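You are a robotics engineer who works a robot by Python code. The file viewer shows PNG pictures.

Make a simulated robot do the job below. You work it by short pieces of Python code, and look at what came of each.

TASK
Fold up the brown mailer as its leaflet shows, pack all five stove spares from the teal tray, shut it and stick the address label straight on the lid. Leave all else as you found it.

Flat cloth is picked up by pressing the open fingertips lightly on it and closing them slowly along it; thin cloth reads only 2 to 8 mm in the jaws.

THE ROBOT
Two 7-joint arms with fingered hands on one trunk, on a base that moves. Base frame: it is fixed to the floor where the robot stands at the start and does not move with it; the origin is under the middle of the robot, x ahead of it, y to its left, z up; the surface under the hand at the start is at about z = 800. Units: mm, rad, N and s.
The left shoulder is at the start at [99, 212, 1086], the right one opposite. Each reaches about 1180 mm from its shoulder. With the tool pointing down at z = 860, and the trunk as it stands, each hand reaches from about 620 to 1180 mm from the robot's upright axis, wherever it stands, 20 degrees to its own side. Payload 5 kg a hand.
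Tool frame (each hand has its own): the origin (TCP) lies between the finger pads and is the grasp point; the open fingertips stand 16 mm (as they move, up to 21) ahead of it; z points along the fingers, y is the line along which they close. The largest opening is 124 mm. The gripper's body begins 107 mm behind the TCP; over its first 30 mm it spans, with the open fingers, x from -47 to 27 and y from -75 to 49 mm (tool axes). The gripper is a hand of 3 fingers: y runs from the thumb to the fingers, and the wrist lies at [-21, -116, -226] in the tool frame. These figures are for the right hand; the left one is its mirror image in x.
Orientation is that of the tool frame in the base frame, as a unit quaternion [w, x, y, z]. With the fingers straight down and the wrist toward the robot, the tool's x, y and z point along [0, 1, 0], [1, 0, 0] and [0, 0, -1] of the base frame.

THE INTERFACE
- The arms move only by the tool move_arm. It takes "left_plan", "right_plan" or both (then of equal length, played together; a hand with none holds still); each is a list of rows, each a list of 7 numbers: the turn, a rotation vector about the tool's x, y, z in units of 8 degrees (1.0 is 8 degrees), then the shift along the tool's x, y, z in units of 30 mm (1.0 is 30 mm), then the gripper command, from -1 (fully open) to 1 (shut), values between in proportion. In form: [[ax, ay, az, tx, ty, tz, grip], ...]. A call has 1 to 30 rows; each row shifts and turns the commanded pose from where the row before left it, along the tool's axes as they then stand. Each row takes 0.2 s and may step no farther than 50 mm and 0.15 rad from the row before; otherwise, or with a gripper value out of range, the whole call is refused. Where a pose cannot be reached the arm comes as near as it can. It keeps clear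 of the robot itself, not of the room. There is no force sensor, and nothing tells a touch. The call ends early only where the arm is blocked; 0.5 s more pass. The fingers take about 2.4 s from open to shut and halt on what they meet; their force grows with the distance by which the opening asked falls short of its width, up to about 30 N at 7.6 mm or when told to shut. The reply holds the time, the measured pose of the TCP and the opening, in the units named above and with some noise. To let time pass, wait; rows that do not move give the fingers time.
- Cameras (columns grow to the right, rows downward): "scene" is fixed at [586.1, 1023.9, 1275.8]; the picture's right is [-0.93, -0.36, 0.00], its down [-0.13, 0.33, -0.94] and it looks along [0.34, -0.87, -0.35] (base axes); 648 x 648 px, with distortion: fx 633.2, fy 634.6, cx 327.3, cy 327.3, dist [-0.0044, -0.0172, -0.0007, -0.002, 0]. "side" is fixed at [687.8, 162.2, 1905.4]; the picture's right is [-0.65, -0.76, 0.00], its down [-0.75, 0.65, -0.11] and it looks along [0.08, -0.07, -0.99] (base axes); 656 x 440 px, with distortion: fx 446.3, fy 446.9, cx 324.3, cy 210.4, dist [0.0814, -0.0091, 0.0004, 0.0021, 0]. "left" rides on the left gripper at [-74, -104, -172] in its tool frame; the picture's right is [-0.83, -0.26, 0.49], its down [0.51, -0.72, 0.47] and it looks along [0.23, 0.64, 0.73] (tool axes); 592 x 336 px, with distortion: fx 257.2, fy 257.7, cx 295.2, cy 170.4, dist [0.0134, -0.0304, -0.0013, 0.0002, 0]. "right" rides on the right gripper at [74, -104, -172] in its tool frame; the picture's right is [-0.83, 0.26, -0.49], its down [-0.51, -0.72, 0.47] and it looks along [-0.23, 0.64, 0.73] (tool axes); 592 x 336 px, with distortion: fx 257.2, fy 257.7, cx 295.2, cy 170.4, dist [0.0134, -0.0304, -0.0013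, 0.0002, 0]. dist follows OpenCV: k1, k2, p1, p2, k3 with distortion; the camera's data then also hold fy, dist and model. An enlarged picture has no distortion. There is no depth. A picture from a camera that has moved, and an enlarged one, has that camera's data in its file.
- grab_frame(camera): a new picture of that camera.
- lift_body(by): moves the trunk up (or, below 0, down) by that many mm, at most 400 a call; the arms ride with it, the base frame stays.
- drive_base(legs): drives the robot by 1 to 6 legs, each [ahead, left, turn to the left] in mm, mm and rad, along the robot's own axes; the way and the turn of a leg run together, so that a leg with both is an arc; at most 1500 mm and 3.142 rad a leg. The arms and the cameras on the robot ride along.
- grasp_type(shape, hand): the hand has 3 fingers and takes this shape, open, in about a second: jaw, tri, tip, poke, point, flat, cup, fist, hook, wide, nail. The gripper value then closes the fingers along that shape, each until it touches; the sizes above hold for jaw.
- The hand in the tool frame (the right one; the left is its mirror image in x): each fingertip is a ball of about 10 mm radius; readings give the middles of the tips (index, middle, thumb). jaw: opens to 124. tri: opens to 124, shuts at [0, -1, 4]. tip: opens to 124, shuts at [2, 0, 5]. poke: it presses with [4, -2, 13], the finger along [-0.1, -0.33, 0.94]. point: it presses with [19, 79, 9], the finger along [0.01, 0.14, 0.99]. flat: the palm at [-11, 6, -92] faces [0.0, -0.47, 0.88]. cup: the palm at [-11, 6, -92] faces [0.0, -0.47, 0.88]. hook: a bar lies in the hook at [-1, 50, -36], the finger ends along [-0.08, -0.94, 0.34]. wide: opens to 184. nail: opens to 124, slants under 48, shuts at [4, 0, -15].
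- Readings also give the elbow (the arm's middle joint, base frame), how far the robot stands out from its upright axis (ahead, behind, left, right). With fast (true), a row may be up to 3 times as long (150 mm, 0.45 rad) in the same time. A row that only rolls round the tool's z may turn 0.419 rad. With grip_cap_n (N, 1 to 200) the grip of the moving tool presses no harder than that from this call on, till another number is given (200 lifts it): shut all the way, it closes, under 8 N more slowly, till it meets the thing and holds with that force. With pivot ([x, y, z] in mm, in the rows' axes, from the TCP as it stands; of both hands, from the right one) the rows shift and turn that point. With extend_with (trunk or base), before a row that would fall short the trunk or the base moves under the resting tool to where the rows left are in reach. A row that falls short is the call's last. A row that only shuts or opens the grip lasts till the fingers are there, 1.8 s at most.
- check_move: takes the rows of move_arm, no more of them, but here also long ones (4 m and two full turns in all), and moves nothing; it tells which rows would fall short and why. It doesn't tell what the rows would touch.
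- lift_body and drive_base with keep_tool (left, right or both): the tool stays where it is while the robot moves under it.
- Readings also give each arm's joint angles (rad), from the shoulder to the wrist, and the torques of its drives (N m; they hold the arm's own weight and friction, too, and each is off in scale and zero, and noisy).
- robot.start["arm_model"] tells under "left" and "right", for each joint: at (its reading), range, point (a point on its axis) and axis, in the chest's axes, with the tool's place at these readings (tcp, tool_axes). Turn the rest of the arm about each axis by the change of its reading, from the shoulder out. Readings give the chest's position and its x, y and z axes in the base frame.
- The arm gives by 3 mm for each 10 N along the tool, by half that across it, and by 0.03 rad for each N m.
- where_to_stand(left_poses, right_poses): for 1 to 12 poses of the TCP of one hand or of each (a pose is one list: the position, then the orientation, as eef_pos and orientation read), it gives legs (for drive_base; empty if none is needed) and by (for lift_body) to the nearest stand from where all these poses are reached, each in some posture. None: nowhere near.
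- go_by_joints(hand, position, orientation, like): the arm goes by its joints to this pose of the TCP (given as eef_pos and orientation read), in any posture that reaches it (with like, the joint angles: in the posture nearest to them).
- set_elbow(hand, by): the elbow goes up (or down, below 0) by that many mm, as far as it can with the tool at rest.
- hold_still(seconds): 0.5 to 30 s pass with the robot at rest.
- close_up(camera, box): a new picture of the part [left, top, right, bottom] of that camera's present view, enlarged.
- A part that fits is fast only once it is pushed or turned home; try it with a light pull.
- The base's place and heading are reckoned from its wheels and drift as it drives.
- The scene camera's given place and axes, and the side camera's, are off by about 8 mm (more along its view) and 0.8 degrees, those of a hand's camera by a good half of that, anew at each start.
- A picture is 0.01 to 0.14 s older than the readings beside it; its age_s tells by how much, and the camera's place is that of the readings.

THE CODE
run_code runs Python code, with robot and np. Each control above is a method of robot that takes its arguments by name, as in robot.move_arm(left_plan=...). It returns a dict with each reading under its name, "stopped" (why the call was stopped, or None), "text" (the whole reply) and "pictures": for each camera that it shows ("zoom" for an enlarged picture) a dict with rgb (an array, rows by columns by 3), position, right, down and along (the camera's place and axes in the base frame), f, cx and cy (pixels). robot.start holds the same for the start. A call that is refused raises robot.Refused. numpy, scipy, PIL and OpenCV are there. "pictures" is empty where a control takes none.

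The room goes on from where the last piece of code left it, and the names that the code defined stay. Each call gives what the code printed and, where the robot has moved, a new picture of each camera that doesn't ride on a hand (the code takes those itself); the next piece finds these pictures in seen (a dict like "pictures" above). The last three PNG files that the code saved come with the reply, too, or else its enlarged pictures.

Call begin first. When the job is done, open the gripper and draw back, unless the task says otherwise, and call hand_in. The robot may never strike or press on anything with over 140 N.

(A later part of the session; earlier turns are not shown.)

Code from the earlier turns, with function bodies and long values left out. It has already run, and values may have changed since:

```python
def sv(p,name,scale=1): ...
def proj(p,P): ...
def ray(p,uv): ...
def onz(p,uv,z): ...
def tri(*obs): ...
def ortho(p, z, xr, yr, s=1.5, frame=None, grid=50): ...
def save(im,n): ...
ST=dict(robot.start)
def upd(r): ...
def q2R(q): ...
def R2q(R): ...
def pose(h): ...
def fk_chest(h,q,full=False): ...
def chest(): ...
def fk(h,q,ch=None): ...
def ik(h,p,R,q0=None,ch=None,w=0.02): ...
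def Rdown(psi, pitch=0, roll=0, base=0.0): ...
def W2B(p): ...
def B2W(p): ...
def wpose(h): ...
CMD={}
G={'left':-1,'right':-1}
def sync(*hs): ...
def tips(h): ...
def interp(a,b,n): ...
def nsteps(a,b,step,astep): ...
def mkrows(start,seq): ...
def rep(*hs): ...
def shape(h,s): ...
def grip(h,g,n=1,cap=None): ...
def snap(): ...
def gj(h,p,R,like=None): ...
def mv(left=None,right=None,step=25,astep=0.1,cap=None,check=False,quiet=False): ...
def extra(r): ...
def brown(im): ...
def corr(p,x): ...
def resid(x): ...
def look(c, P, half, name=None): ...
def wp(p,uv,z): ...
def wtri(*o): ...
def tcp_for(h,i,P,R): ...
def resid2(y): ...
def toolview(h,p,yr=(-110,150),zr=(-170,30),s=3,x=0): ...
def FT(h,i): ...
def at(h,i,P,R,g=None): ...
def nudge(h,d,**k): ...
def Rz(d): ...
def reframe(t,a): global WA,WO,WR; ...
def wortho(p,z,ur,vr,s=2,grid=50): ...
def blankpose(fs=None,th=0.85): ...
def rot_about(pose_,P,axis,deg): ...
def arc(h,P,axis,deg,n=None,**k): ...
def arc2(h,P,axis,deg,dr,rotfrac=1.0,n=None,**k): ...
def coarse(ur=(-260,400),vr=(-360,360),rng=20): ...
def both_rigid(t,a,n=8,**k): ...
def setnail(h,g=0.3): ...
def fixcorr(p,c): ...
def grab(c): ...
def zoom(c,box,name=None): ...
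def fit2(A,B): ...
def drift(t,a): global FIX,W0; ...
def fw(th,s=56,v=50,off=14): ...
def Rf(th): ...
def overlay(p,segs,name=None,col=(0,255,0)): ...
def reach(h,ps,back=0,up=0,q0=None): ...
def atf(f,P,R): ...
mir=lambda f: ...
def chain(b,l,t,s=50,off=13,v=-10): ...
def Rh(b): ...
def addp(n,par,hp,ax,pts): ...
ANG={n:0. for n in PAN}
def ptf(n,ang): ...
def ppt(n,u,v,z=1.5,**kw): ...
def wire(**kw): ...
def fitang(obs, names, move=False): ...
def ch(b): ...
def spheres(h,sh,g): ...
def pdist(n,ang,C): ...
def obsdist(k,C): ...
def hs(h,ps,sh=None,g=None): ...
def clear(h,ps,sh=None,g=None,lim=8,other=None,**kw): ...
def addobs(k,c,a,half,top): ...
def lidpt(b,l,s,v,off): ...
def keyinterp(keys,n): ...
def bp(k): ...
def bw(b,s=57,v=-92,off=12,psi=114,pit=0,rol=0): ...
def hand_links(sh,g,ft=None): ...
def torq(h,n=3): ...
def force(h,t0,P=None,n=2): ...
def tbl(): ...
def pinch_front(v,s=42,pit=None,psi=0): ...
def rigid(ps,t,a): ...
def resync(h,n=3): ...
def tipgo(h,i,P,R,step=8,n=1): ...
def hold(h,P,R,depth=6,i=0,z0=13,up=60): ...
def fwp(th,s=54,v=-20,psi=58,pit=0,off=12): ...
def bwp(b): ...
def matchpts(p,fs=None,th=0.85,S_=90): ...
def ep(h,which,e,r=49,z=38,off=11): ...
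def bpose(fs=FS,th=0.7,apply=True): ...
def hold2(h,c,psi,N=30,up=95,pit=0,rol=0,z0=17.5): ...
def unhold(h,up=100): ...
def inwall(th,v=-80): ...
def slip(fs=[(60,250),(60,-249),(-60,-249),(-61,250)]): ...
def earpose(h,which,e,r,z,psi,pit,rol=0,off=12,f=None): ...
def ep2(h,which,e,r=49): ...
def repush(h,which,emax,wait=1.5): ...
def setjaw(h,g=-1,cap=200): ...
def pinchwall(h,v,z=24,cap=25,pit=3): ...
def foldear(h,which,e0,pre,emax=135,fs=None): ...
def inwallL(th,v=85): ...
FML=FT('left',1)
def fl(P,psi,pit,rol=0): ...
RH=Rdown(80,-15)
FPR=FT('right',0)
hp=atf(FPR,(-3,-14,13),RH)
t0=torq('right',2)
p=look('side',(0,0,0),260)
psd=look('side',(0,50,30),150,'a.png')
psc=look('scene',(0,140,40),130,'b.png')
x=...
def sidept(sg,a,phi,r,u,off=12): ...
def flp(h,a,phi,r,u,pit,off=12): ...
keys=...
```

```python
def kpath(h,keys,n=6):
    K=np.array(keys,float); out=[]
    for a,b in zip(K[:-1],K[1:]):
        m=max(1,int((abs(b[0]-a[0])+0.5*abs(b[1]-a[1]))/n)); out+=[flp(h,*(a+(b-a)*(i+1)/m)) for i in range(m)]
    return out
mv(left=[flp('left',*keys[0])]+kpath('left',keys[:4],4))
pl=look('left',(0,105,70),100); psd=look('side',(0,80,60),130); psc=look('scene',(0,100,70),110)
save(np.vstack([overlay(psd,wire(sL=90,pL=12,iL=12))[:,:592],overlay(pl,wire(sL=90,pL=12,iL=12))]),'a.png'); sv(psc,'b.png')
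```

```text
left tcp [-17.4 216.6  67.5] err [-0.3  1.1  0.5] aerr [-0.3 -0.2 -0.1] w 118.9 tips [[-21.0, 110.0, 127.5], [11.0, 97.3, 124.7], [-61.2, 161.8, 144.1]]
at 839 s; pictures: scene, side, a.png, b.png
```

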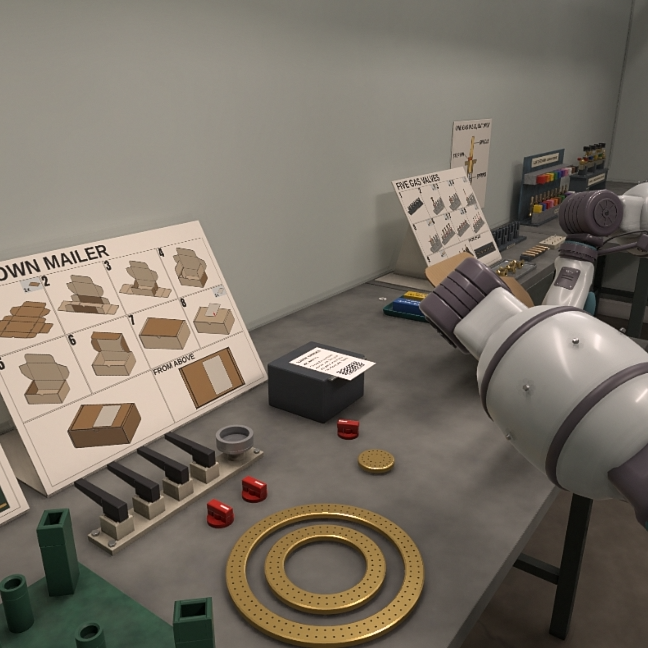

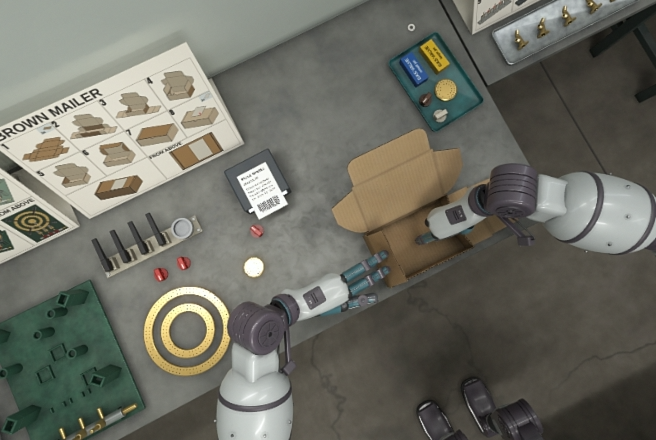

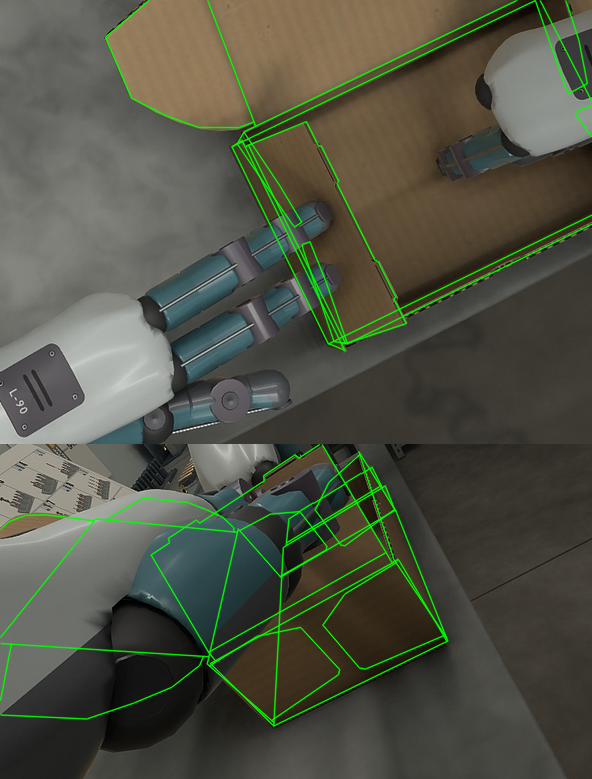

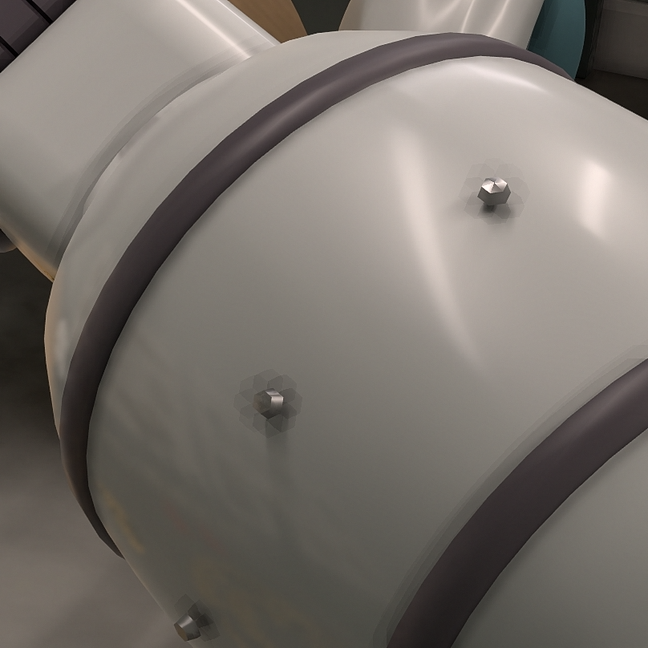

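```python
t1=torq('left',2); mv(left=kpath('left',keys[3:],3)); print(force('left',t1,tips('left')[1]))
pl=look('left',(0,105,50),100); psd=look('side',(0,70,60),110); pr=look('right',(0,80,50),80)
w=wire(sL=90,pL=56,iL=56); save(np.vstack([overlay(psd,w)[:,:592],overlay(pl,w)]),'a.png'); save(np.vstack([pr['rgb'],overlay(pr,w)]),'b.png')
```

```text
left tcp [-16.1 179.5  57.5] err [ 0.5 -0.6 -0.4] aerr [-0.2 -0.1 -0.1] w 118.9 tips [[-18.2, 59.1, 79.8], [13.4, 49.4, 72.9], [-57.5, 102.5, 113.6]]
[-1.4  1.8  2.2]
at 843 s; pictures: scene, side, a.png, b.png
```

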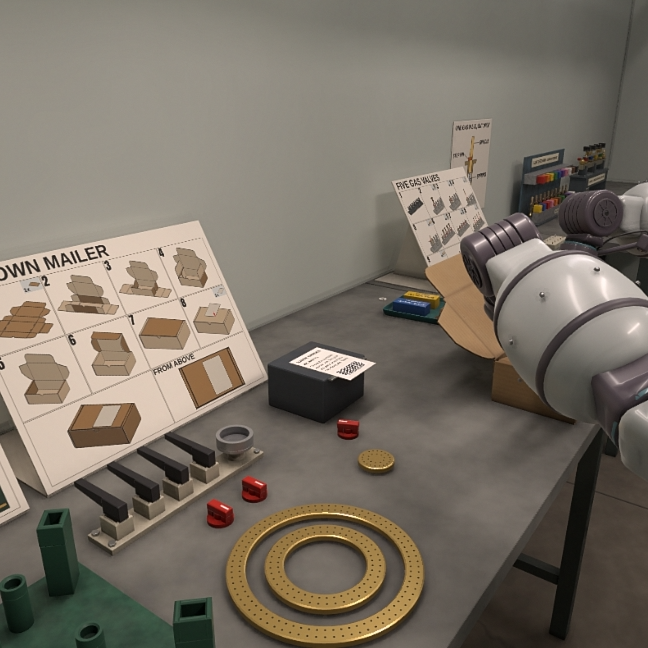

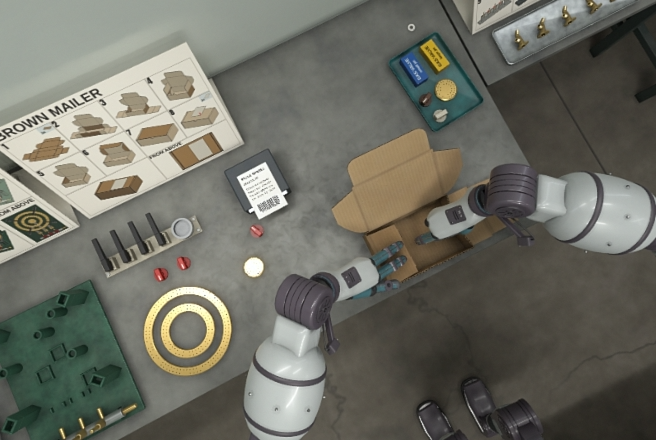

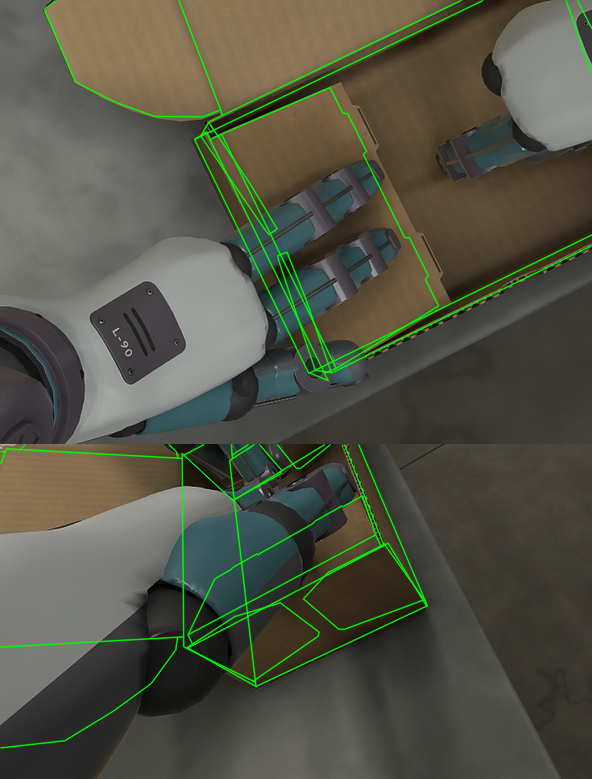

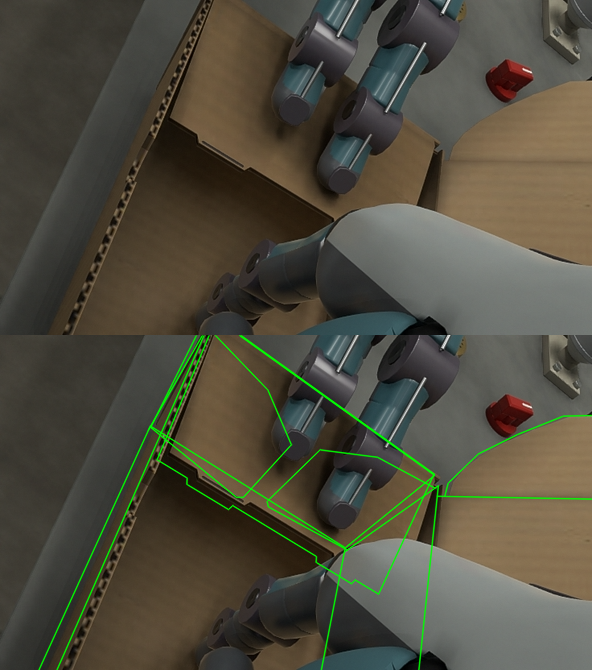

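```python
robot.hold_still(seconds=1)
mv(left=[(CMD['left'][0]+[0,4,12],None)]+kpath('left',[(90,90,48,12,2),(90,60,48,12,8),(80,30,48,12,12),(60,20,48,12,15),(45,15,48,12,15)],8),quiet=True)
c=CMD['left']; mv(left=[(c[0]+[0,40,0],None),(c[0]+[-40,90,60],None)],quiet=True)
psd=look('side',(0,110,60),130,'a.png'); pl=look('left',(0,130,60),110,'b.png')
```

```text
at 849 s; pictures: scene, side, a.png, b.png
```

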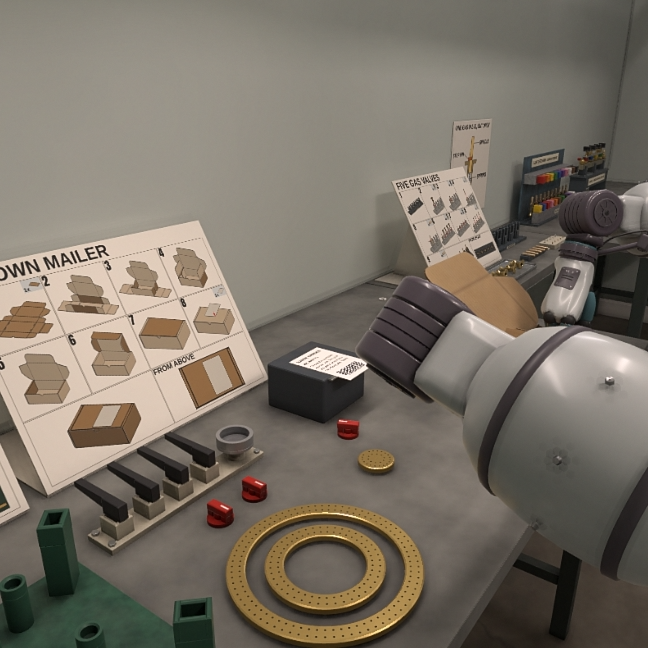

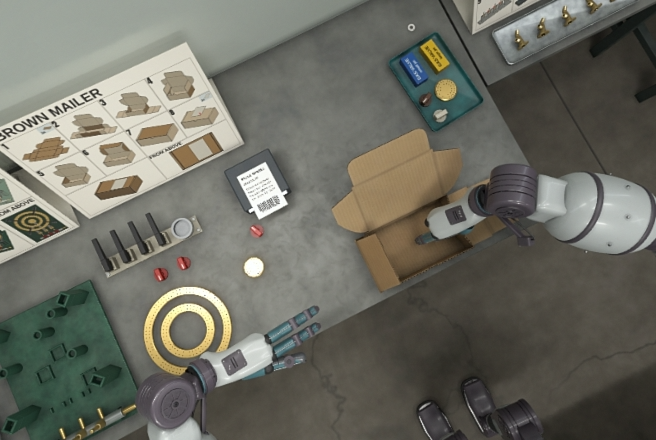

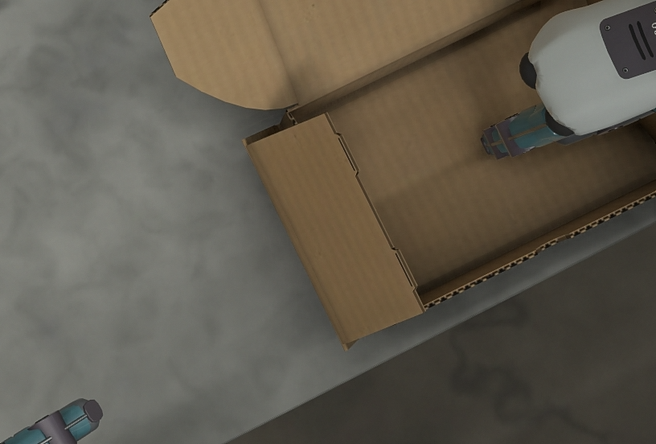

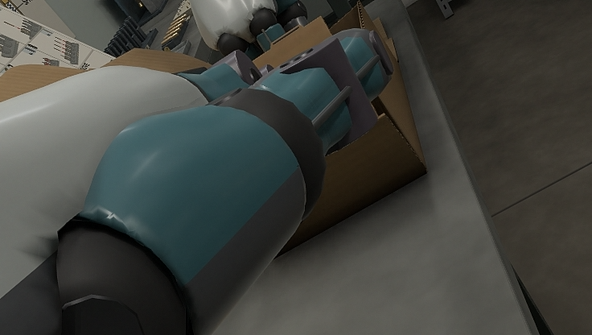

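```python
ANG.update(sL=60,pL=28,iL=28)
fitang([(psd,(243,139),'sL',67,176),(psd,(347,350),'sL',-67,176),(psd,(327,112),'iL',60.5,250.5),(psd,(424,312),'iL',-60.5,250.5)],['sL','iL'])
setjaw('left',0.17)
def jawpose(h,F,T,u=0):
    # F,T: (|v|,z) of finger and thumb balls
    sg=1 if h=='left' else -1; d=np.array(F,float)-T; D=np.linalg.norm(d); pit=np.degrees(np.arctan2(d[1],-d[0])); R=Rdown(-90*sg,pit); g=float(np.clip((40.5-D/2)/31,-1,1))
    mid=np.array([u,sg*(F[0]+T[0])/2,(F[1]+T[1])/2]); return (mid-R@[0,0,4.5],R,g)
def Fp(a,phi,r,off=11.5): P=sidept(1,a,phi,r,0,off); return P[1:]
def Tfrom(F,pit,D=70): return F+D*np.array([np.cos(np.radians(pit)),-np.sin(np.radians(pit))])
a0,ph0=ANG['sL'],ANG['pL']+ANG['iL']
JK=[(a0,ph0,Fp(a0,ph0,50,20),None,42),(75,ph0+3,Fp(75,ph0+3,50),None,42),(90,65,Fp(90,65,49),None,40),(90,90,Fp(90,90,48),None,27),(90,120,Fp(90,120,48),None,14),(90,140,Fp(90,140,50),(121.5,38),0),(90,155,Fp(90,155,51),(121,30),0),(90,170,Fp(90,170,51),(121,23),0),(90,180,Fp(90,180,50),(120.5,20),0)]
JP=[]
for a,phi,F,T,pit in JK:
    T=Tfrom(F,pit) if T is None else np.array(T); ps=jawpose('left',F,T,u=-4); JP.append(ps)
    print(round(a),round(phi),F,T,round(ps[2],2),reach('left',[ps])[0],clear('left',ps,sL=a,pL=phi/2,iL=phi/2,other=hs('right',CMD['right']),lim=4))
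```

```text
{'sL': np.float64(66.4), 'iL': np.float64(34.6)} [] res 2.0
left [[-9.3, 34.5, 4.6], [16.4, 35.4, 4.6], [-0.1, -37.3, 4.3]]
66 63 [118.1 122.7] [170.1  75.8] 0.18 ['0.58'] 
75 66 [ 91.8 115. ] [143.8  68.1] 0.18 ['0.61'] I3-iL:0 M3-iL:0
90 65 [ 64.2 107. ] [117.8  62. ] 0.18 ['0.65'] T3-sL:-1 I3-iL:0 M3-iL:0 T3-pL:3
90 90 [54.6 86.4] [116.9  54.7] 0.18 ['0.72'] T3-sL:-1 I3-iL:0 M3-iL:0
90 120 [54.1 59.5] [122.   42.5] 0.18 ['0.75'] I3-iL:0 M3-iL:0 T3-sL:4
90 140 [60.  41.5] [121.5  38. ] 0.31 ['0.75'] I3-iL:-1 M3-iL:0 T3-sL:3
90 155 [68.7 30.2] [121  30] 0.46 ['0.75'] I3-iL:-1 M3-iL:-1 T3-sL:3
90 170 [80.3 22.4] [121  23] 0.65 ['0.75'] I3-iL:-1 M3-iL:-1 M3-eBL:3 T3-sL:3 I3-eFL:4
90 180 [89. 20.] [120.5  20. ] 0.8 ['0.75'] I3-eFL:-5 M3-eBL:-5 I3-iL:-1 M3-iL:-1 T3-sL:2
at 860 s; pictures: scene, side
```

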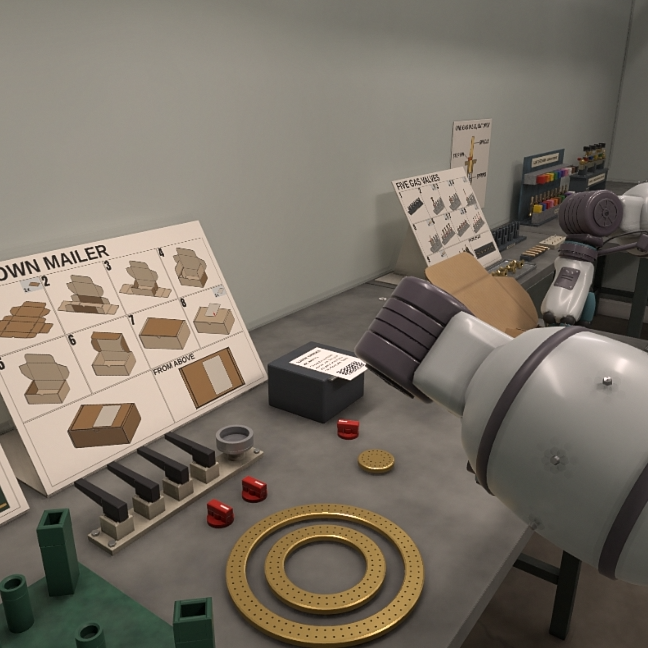

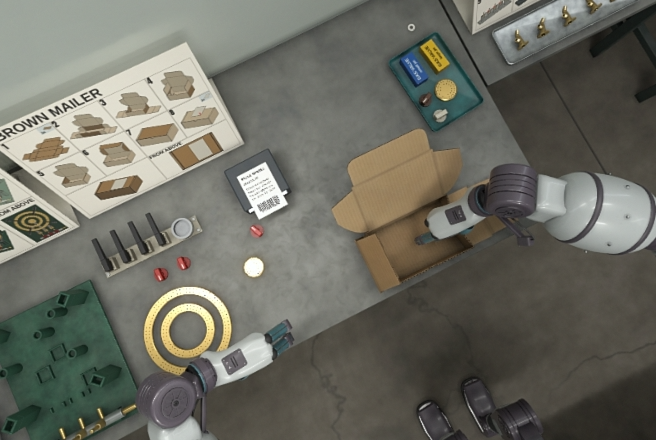

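```python
def rollplan(h,a0,ph0,u=-4):
    JK=[(Fp(a0,ph0,50,22),None,40),(Fp(75,ph0+3,50),None,40),(Fp(90,66,49),None,35),(Fp(90,78,48),None,29),(Fp(90,90,48),None,22),(Fp(90,105,48),None,18),(Fp(90,120,48),None,13)]
    A=[jawpose(h,F,Tfrom(F,pit,71),u)[:2] for F,T,pit in JK]
    B=[jawpose(h,Fp(90,phi,r),np.array(T),u) for phi,r,T in((130,49,(121.5,41)),(140,50,(121.5,37)),(150,51,(121,32)),(160,51,(121,27)),(170,51,(121,23)))]
    return A,B
JA,JB=rollplan('left',a0,ph0)
mv(left=[(JA[0][0]+[0,40,25],JA[0][1])],quiet=True); resync('left',2); mv(left=JA,step=5,astep=0.05)
psd=look('side',(0,70,60),110); pr=look('right',(0,80,50),80); pl=look('left',(0,105,45),80)
w=wire(sL=90,pL=60,iL=60); save(np.vstack([overlay(pl,w),overlay(pr,w)]),'a.png'); overlay(psd,w,'b.png'); print([round(b[2],2) for b in JB])
```

```text
left tcp [-2.9 90.1 54.8] err [ 1.1  0.4 -1.1] aerr [-0.1 -0.4  0. ] w 52.3 tips [[-11.0, 54.4, 58.4], [12.3, 54.8, 58.2], [-2.9, 125.4, 42.2]]
[0.24, 0.31, 0.41, 0.52, 0.65]
at 870 s; pictures: scene, side, a.png, b.png
```

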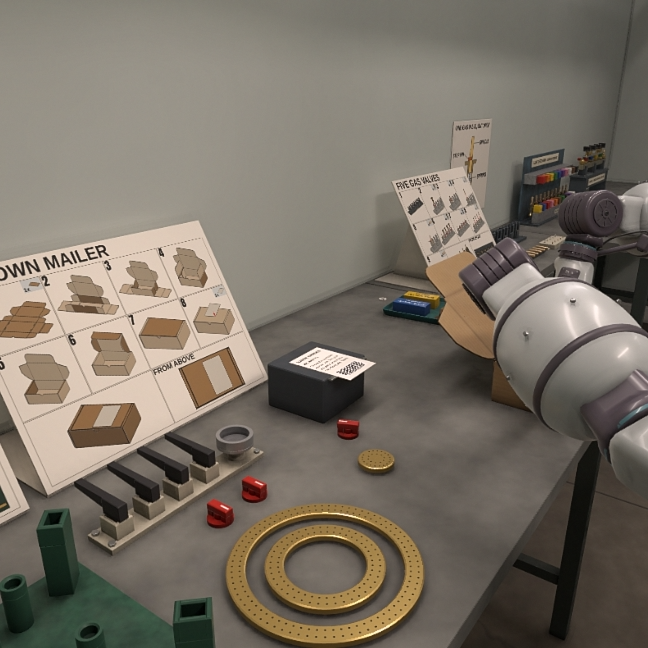

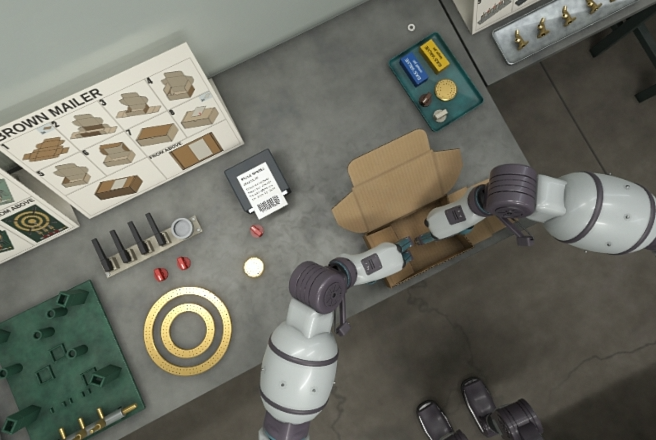

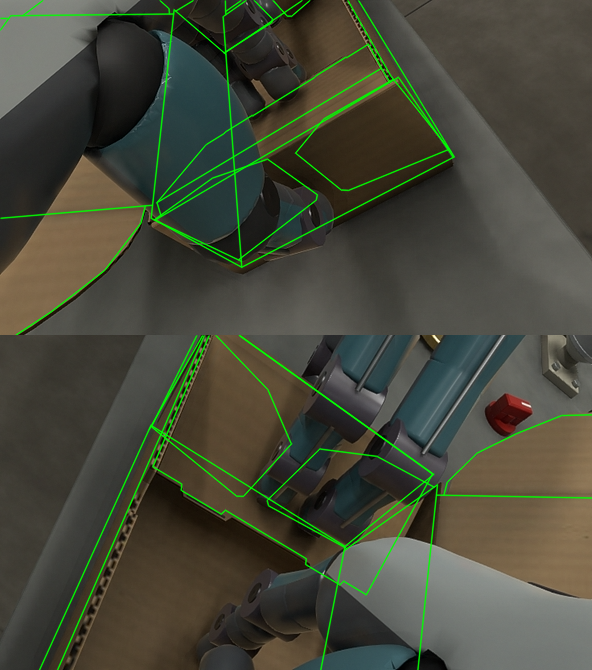

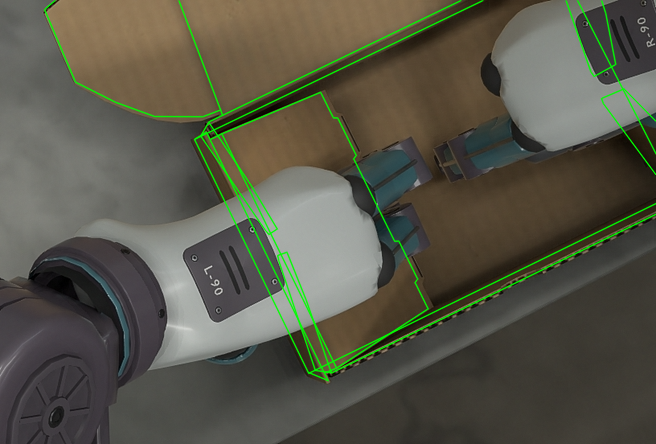

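```python
def rows1(h,ws):
    for w in ws: mv(**{h:[w,w]},step=40,astep=0.14,quiet=True); print(tips(h).round(1).tolist(),ST[h+'_gripper_width'],wpose(h)[0]-CMD[h][0])
rows1('left',JB[:3])
psd=look('side',(0,70,60),110); pr=look('right',(0,90,40),70); pl=look('left',(0,105,45),80)
w=wire(sL=90,pL=75,iL=75); save(np.vstack([overlay(pl,w),overlay(pr,w)]),'a.png'); overlay(psd,w,'b.png')
```

```text
[[-11.5, 57.7, 48.0], [12.6, 55.7, 48.8], [-3.6, 120.7, 41.6]] 47.2 [ 0.5  0.5 -1.2]
[[-12.7, 63.4, 40.7], [11.2, 62.2, 40.5], [-3.0, 119.6, 37.8]] 36.8 [0.3 0.1 0.6]
[[-12.5, 65.8, 32.2], [11.4, 64.6, 31.9], [-2.8, 122.1, 31.5]] 36.3 [ 0.6  0.2 -0.3]
at 873 s; pictures: scene, side, a.png, b.png
```

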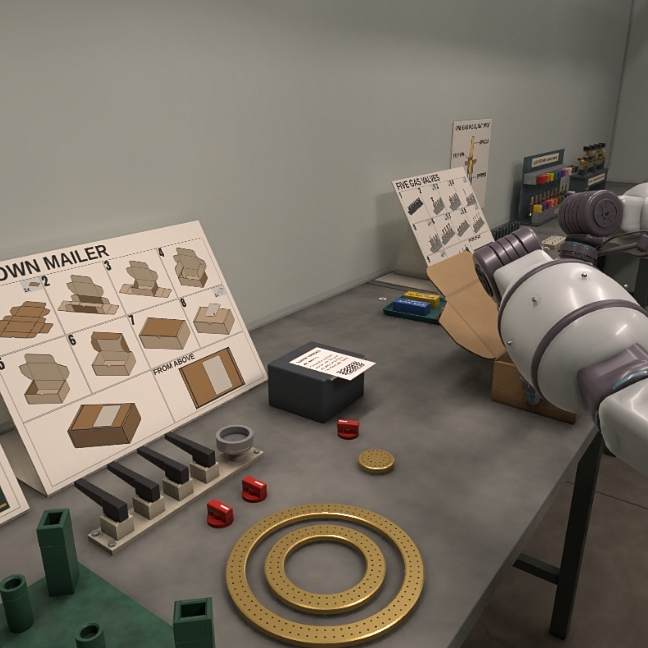

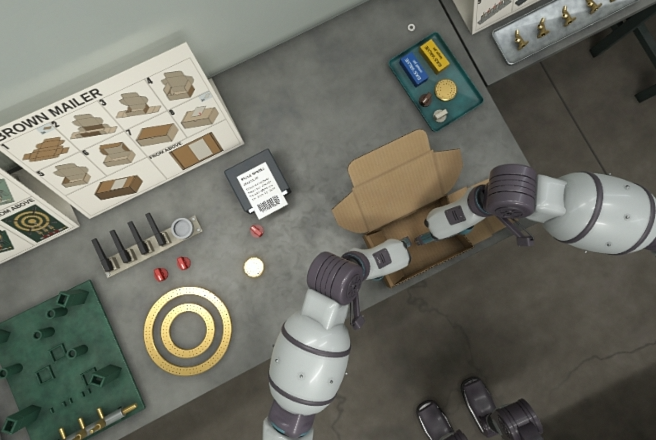

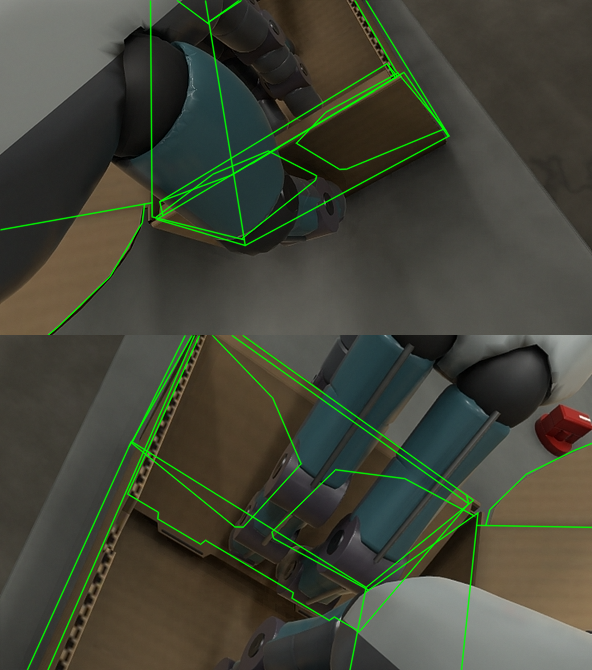

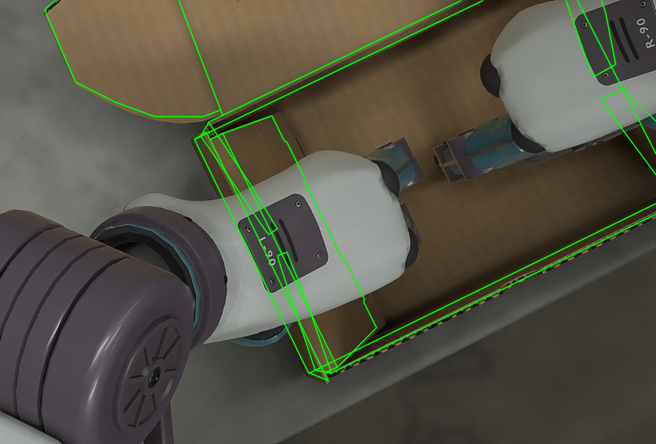

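```python
rows1('left',JB[3:]); pr1=look('right',(-20,95,20),55)
fin=jawpose('left',(89,21),np.array((120.5,21)),-4); mv(left=(fin[0],fin[1],0.8),quiet=True); grip('left',1,1); rep('left'); print(ST['left_fingertips'])
pr=look('right',(-20,95,20),55); pl=look('left',(0,105,45),80)
w=wire(sL=90,pL=90,iL=90); save(np.vstack([pr1['rgb'],pr['rgb']]),'a.png'); save(np.vstack([pl['rgb'],overlay(pr,w)]),'b.png')
```

```text
[[-11.2, 72.5, 25.9], [11.7, 70.9, 27.7], [-2.7, 119.2, 28.6]] 31.1 [ 0.7  0.2 -0.3]
[[-11.7, 79.5, 24.5], [12.6, 77.0, 25.2], [-4.1, 119.4, 26.6]] 25.6 [ 0.9 -0.2  2. ]
left tcp [ -4.2 101.9  28.6] err [-0.2 -2.9  3.1] aerr [-0.4 -0.2  0.2] w 25.4 tips [[-12.3, 79.4, 25.1], [11.8, 80.3, 25.1], [-4.1, 118.4, 27.4]]
[[-8.2, 22.4, 3.6], [15.9, 21.6, 3.7], [0.1, -16.5, 1.1]]
at 876 s; pictures: scene, side, a.png, b.png
```

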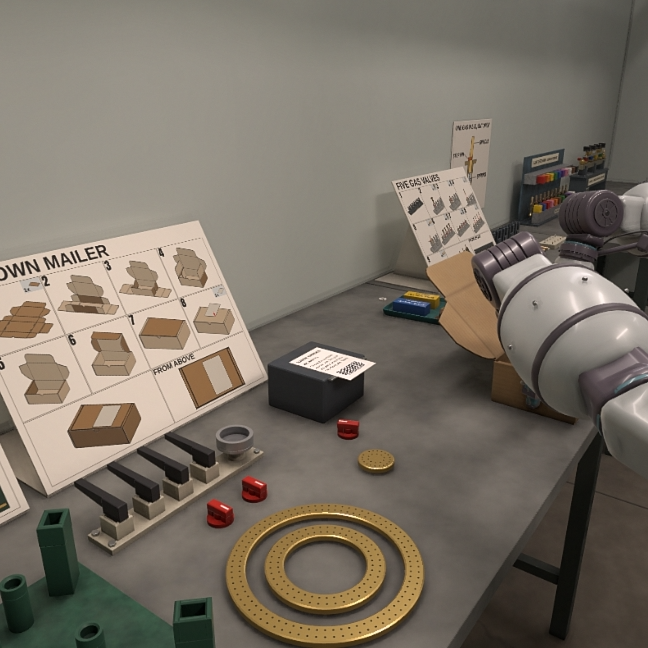

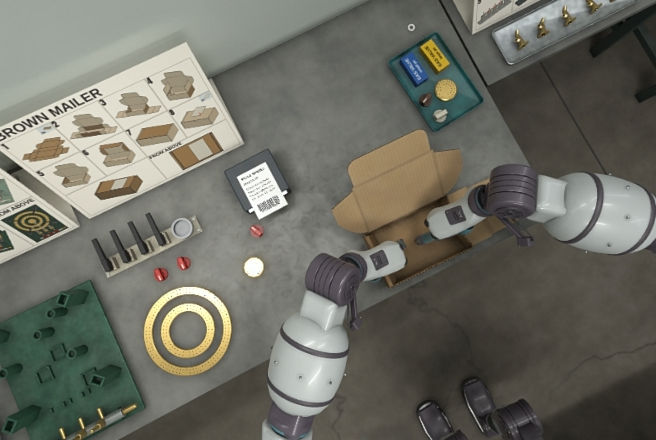

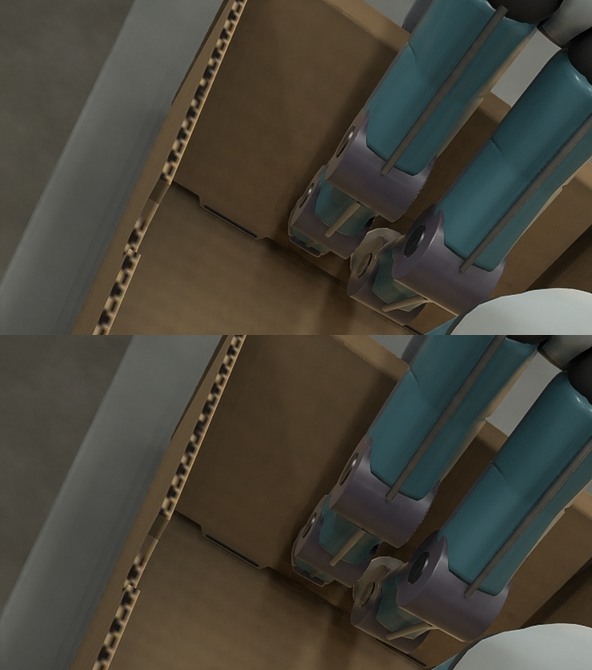

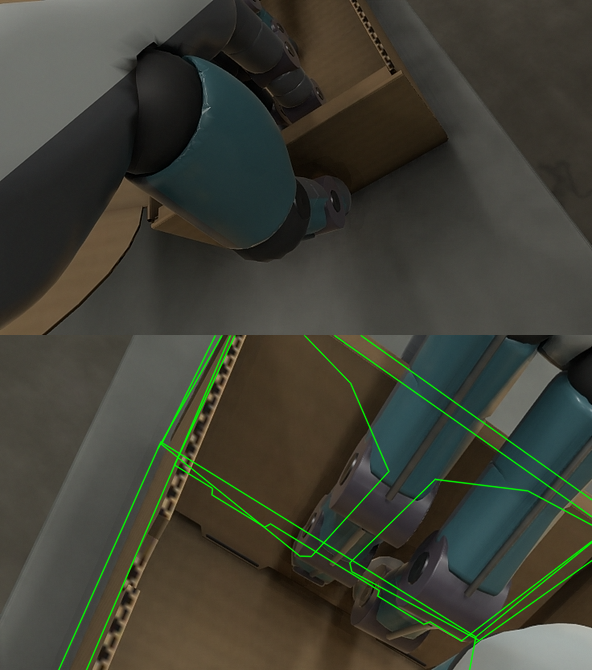

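```python
c=CMD['left']; T=c[0]+c[1]@FT('left',2)
for dz,dp in((4,0),(5,4),(5,8),(5,12)):
    Rn=Rdown(-90,dp); mv(left=(T+[0,-1,dz]-Rn@np.array([0,-16.5,1.1]),Rn),step=2,astep=0.03); print('   ',ST['left_fingertips'])
pr=look('right',(-20,95,20),55); pl=look('left',(0,105,45),80); save(np.vstack([pr['rgb'],pl['rgb']]),'a.png')
```

```text
left tcp [ -2.2 106.2  29.1] err [ 1.7  2.5 -0.4] aerr [ 0.  -0.   0.3] w 15.7 tips [[-10.6, 92.9, 26.2], [13.0, 92.9, 27.4], [-2.5, 117.5, 28.4]]
    [[-8.5, 13.3, 2.9], [15.1, 13.4, 1.7], [-0.2, -11.3, 0.7]]
left tcp [ -2.7 106.2  28.9] err [ 1.2  2.3 -2.7] aerr [ 0.3 -0.2  0.2] w 13.2 tips [[-11.1, 92.7, 26.8], [12.1, 92.9, 27.5], [-3.0, 117.4, 27.5]]
    [[-8.5, 13.3, 2.9], [14.8, 13.2, 2.3], [-0.2, -11.3, 0.7]]
left tcp [ -2.6 106.6  29.2] err [ 1.3  2.6 -3.6] aerr [ 0.4 -0.1  0.1] w 12.5 tips [[-10.6, 92.6, 26.6], [13.1, 92.8, 27.9], [-2.8, 117.6, 24.9]]
    [[-8.0, 13.5, 4.4], [15.7, 13.5, 3.1], [-0.2, -11.5, 2.8]]
left tcp [ -2.3 106.6  29.3] err [ 1.6  2.3 -4.6] aerr [0.5 0.2 0.4] w 12.5 tips [[-10.2, 92.4, 27.7], [13.6, 92.5, 30.0], [-2.6, 117.3, 24.3]]
    [[-8.0, 13.5, 4.4], [15.8, 14.1, 2.1], [-0.2, -11.5, 2.8]]
at 880 s; pictures: scene, side, a.png
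```

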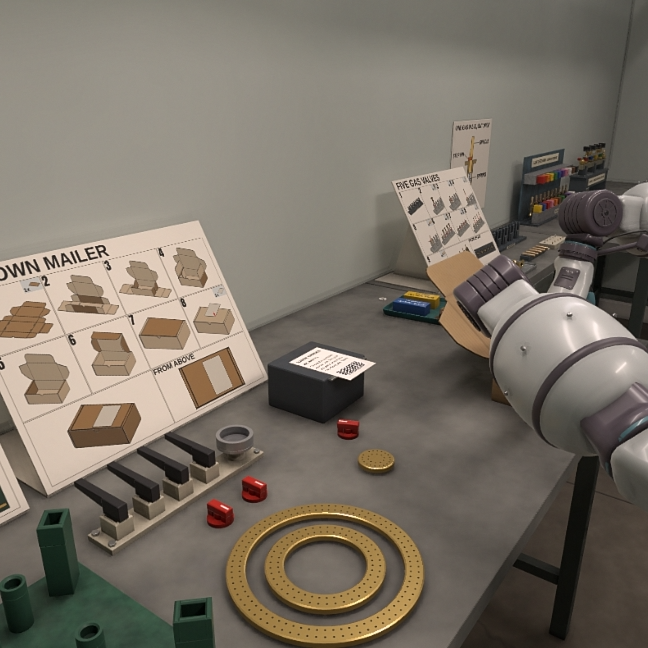

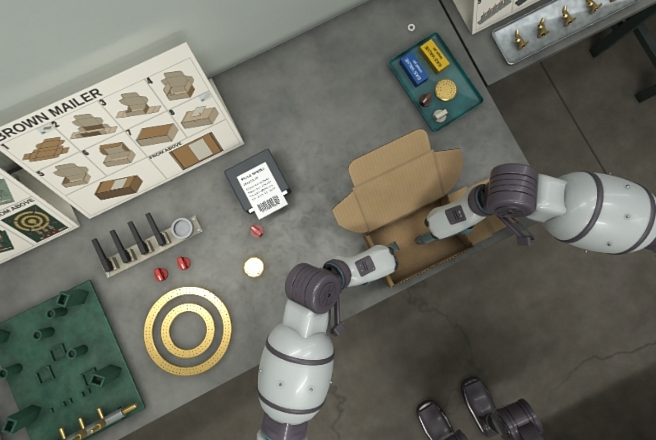

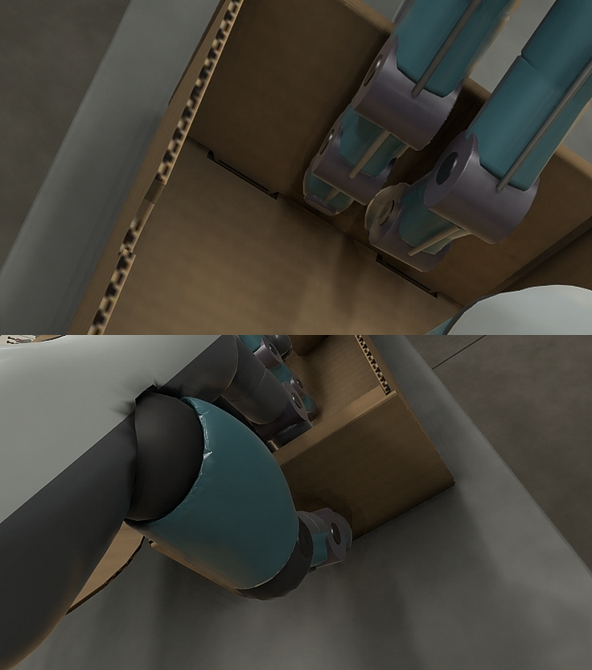

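```python
import inspect
ANG['sL']=90;ANG['pL']=90;ANG['iL']=90
print(ANG)
rep()
print(CMD,G)
```

```text
{'floor': 0.0, 'front': np.float64(92.51662406430445), 'back': np.float64(86.49902566521496), 'lid': np.float64(-47.8793957505903), 'tuck': 2, 'eFL': 98, 'eBL': 98, 'wL': 0, 'sL': 90, 'pL': 90, 'iL': 90, 'eFR': 99, 'eBR': 99, 'wR': 0, 'sR': 0.0, 'pR': 0.0, 'iR': 0.0}
left tcp [ -2.3 106.6  29.3] err [ 1.6  2.3 -4.6] aerr [0.5 0.2 0.4] w 12.5 tips [[-10.2, 92.4, 27.7], [13.6, 92.5, 30.0], [-2.6, 117.3, 24.3]]
right tcp [ 10.  -87.   29.5] err [-0.3  0.4  7.4] aerr [ 2.1 -0.2 -0.1] w 0.0 tips [[0.7, -11.0, 11.7], [24.6, -81.6, 98.0], [-7.3, -41.4, 53.4]]
{'left': (array([ -3.9, 104.3,  33.9]), array([[ 1. ,  0. ,  0. ],
       [ 0. , -1. , -0.2],
       [ 0. ,  0.2, -1. ]])), 'right': (array([ 10.2, -87.4,  22.1]), array([[-1. ,  0.1, -0. ],
       [ 0.1,  1. , -0.3],
       [ 0. , -0.3, -1. ]]))} {'left': 1.0, 'right': 1.0}
at 880 s; pictures: none, as the robot has not moved
```

```python
h='left'
mv(left=[((-3.5,105.5,27),Rdown(-90,6))],step=4,astep=0.05)
mv(left=[((-3.5,105.5,24),Rdown(-90,0))],step=4,astep=0.05)
grip(h,0.75,2); rep(h)
grip(h,0.3,2); rep(h)
p=grab('left'); sv(p,'a.png')
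p=grab('right'); sv(p,'b.png')
```

```text
left tcp [ -2.4 106.3  28.7] err [1.1 0.8 1.7] aerr [ 0.2 -0.   0.2] w 13.2 tips [[-11.6, 92.6, 27.3], [13.3, 93.3, 27.9], [-2.7, 117.4, 24.8]]
left tcp [ -3.3 105.6  27.6] err [0.2 0.1 3.6] aerr [ 0.2 -0.3  0.3] w 13.3 tips [[-12.0, 92.5, 24.5], [11.1, 92.2, 27.3], [-4.5, 116.5, 26.3]]
left tcp [ -2.5 104.6  24.5] err [ 1.  -0.9  0.5] aerr [ 0.3 -0.2  0.2] w 16.4 tips [[-12.0, 90.2, 22.8], [12.1, 90.8, 23.5], [-2.6, 119.2, 21.9]]
left tcp [ -2.4 104.5  24.1] err [ 1.1 -1.   0.1] aerr [ 0.3 -0.2  0.2] w 45.1 tips [[-10.7, 74.1, 20.3], [12.4, 74.0, 19.1], [-2.6, 137.1, 21.2]]
at 884 s; pictures: scene, side, a.png, b.png
```

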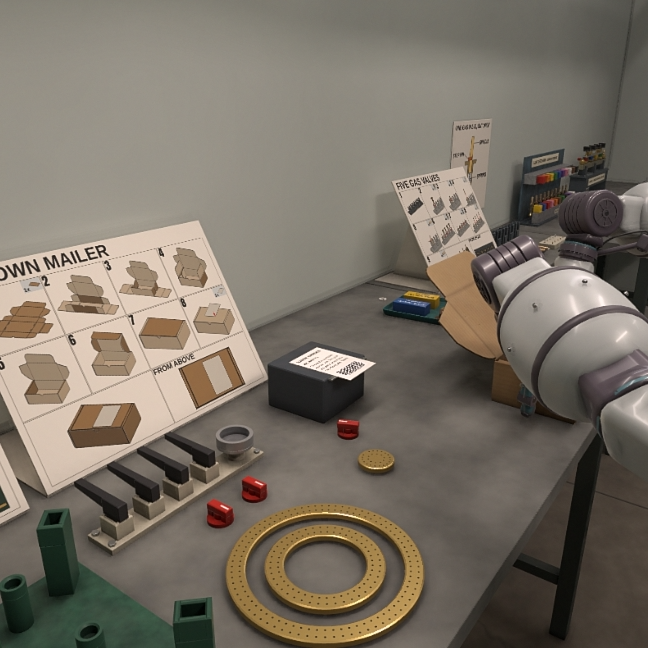

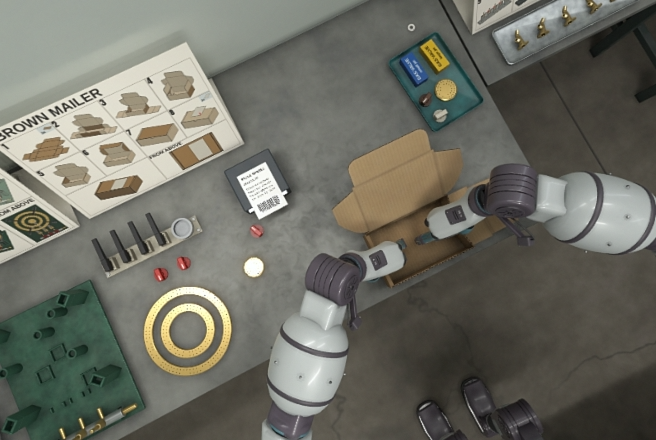

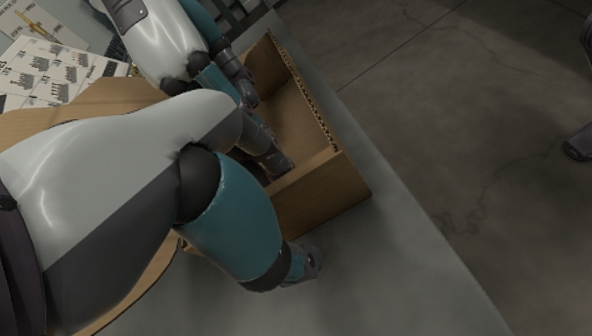

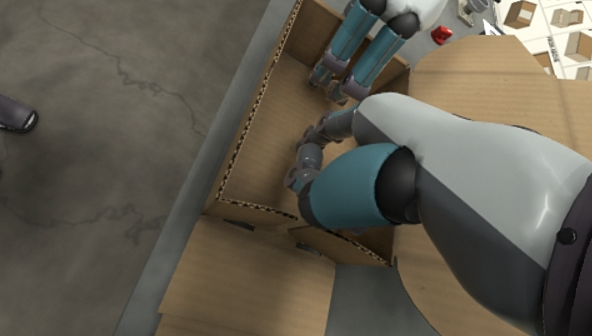

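```python
mv(left=[((-3.5,105.5,130),None)],step=14)
mv(left=[((-30,190,190),None)])
p=look('right',(0,100,20),75,'a.png')
p2=look('side',(0,0,30),150,'b.png')
p3=look('scene',(0,100,30),130,'c.png')
```

```text
left tcp [ -4.8 103.7 128.4] err [-1.3 -1.8 -1.6] aerr [ 0.1 -0.2  0.2] w 45.1 tips [[-13.1, 73.3, 124.7], [10.0, 73.2, 123.5], [-5.0, 136.3, 125.5]]
left tcp [-27.8 189.2 188.6] err [ 2.2 -0.8 -1.4] aerr [ 0.1 -0.2  0.2] w 45.0 tips [[-36.1, 158.7, 184.9], [-13.0, 158.6, 183.7], [-28.0, 221.8, 185.7]]
at 888 s; pictures: scene, side, a.png, b.png, c.png
```

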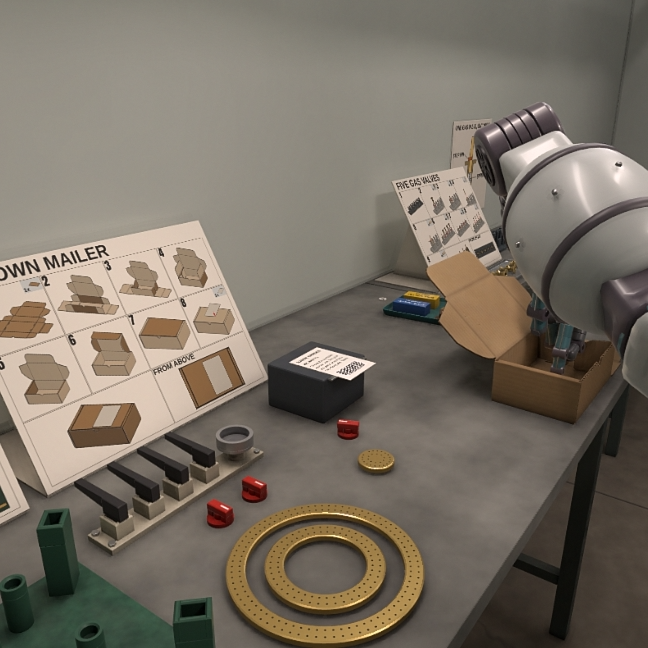

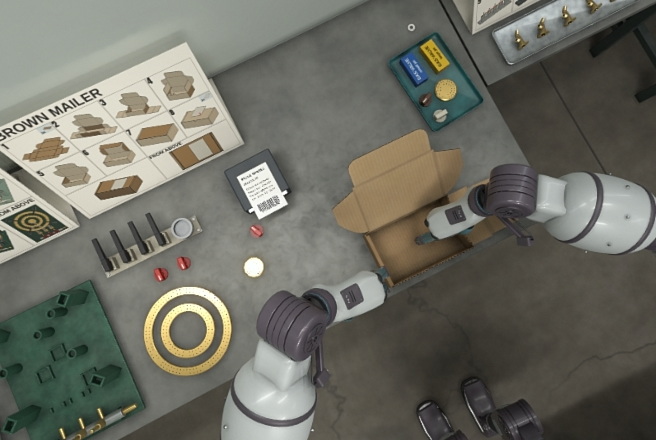

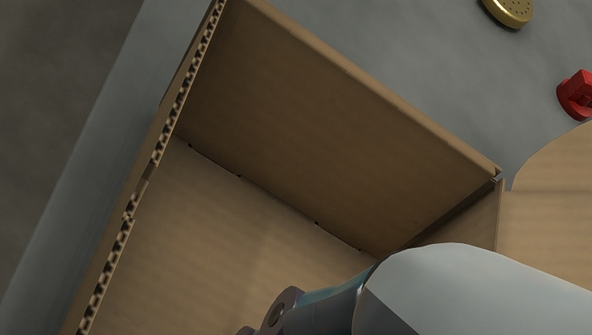

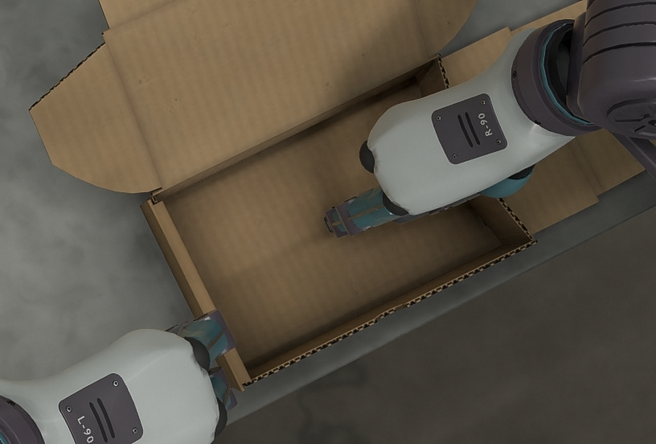

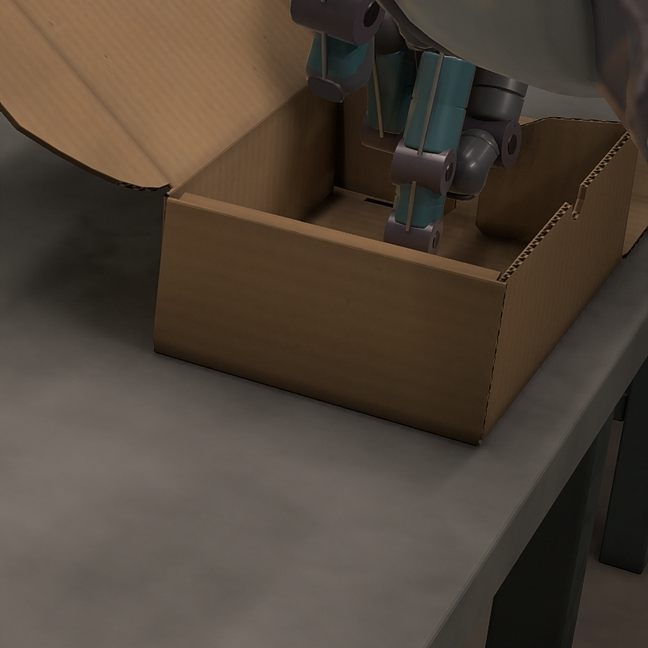

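```python
unhold('right',150)
mv(right=[((-20,-200,220),Rdown(84,0))])
ps=look('side',(0,-40,30),190,'a.png')
overlay(ps,wire(),'b.png')
print(tbl())
pr=grab('right'); overlay(pr,wire(),'c.png')
```

```text
right tcp [ -21.3 -200.2  219.8] err [-1.3 -0.2 -0.2] aerr [-0.4 -0.2 -0.3] w 0.0 tips [[-31.6, -120.1, 218.9], [-8.6, -209.4, 288.3], [-39.9, -160.9, 252.3]]
([array([-94. , 269.4,   0. ]), array([-90.3,  19.4,   0. ]), array([ -86.7, -230.5,    0. ])], np.float64(0.8429827770147621), array([93.6, 22.1,  0. ]))
at 893 s; pictures: scene, side, a.png, b.png, c.png
```

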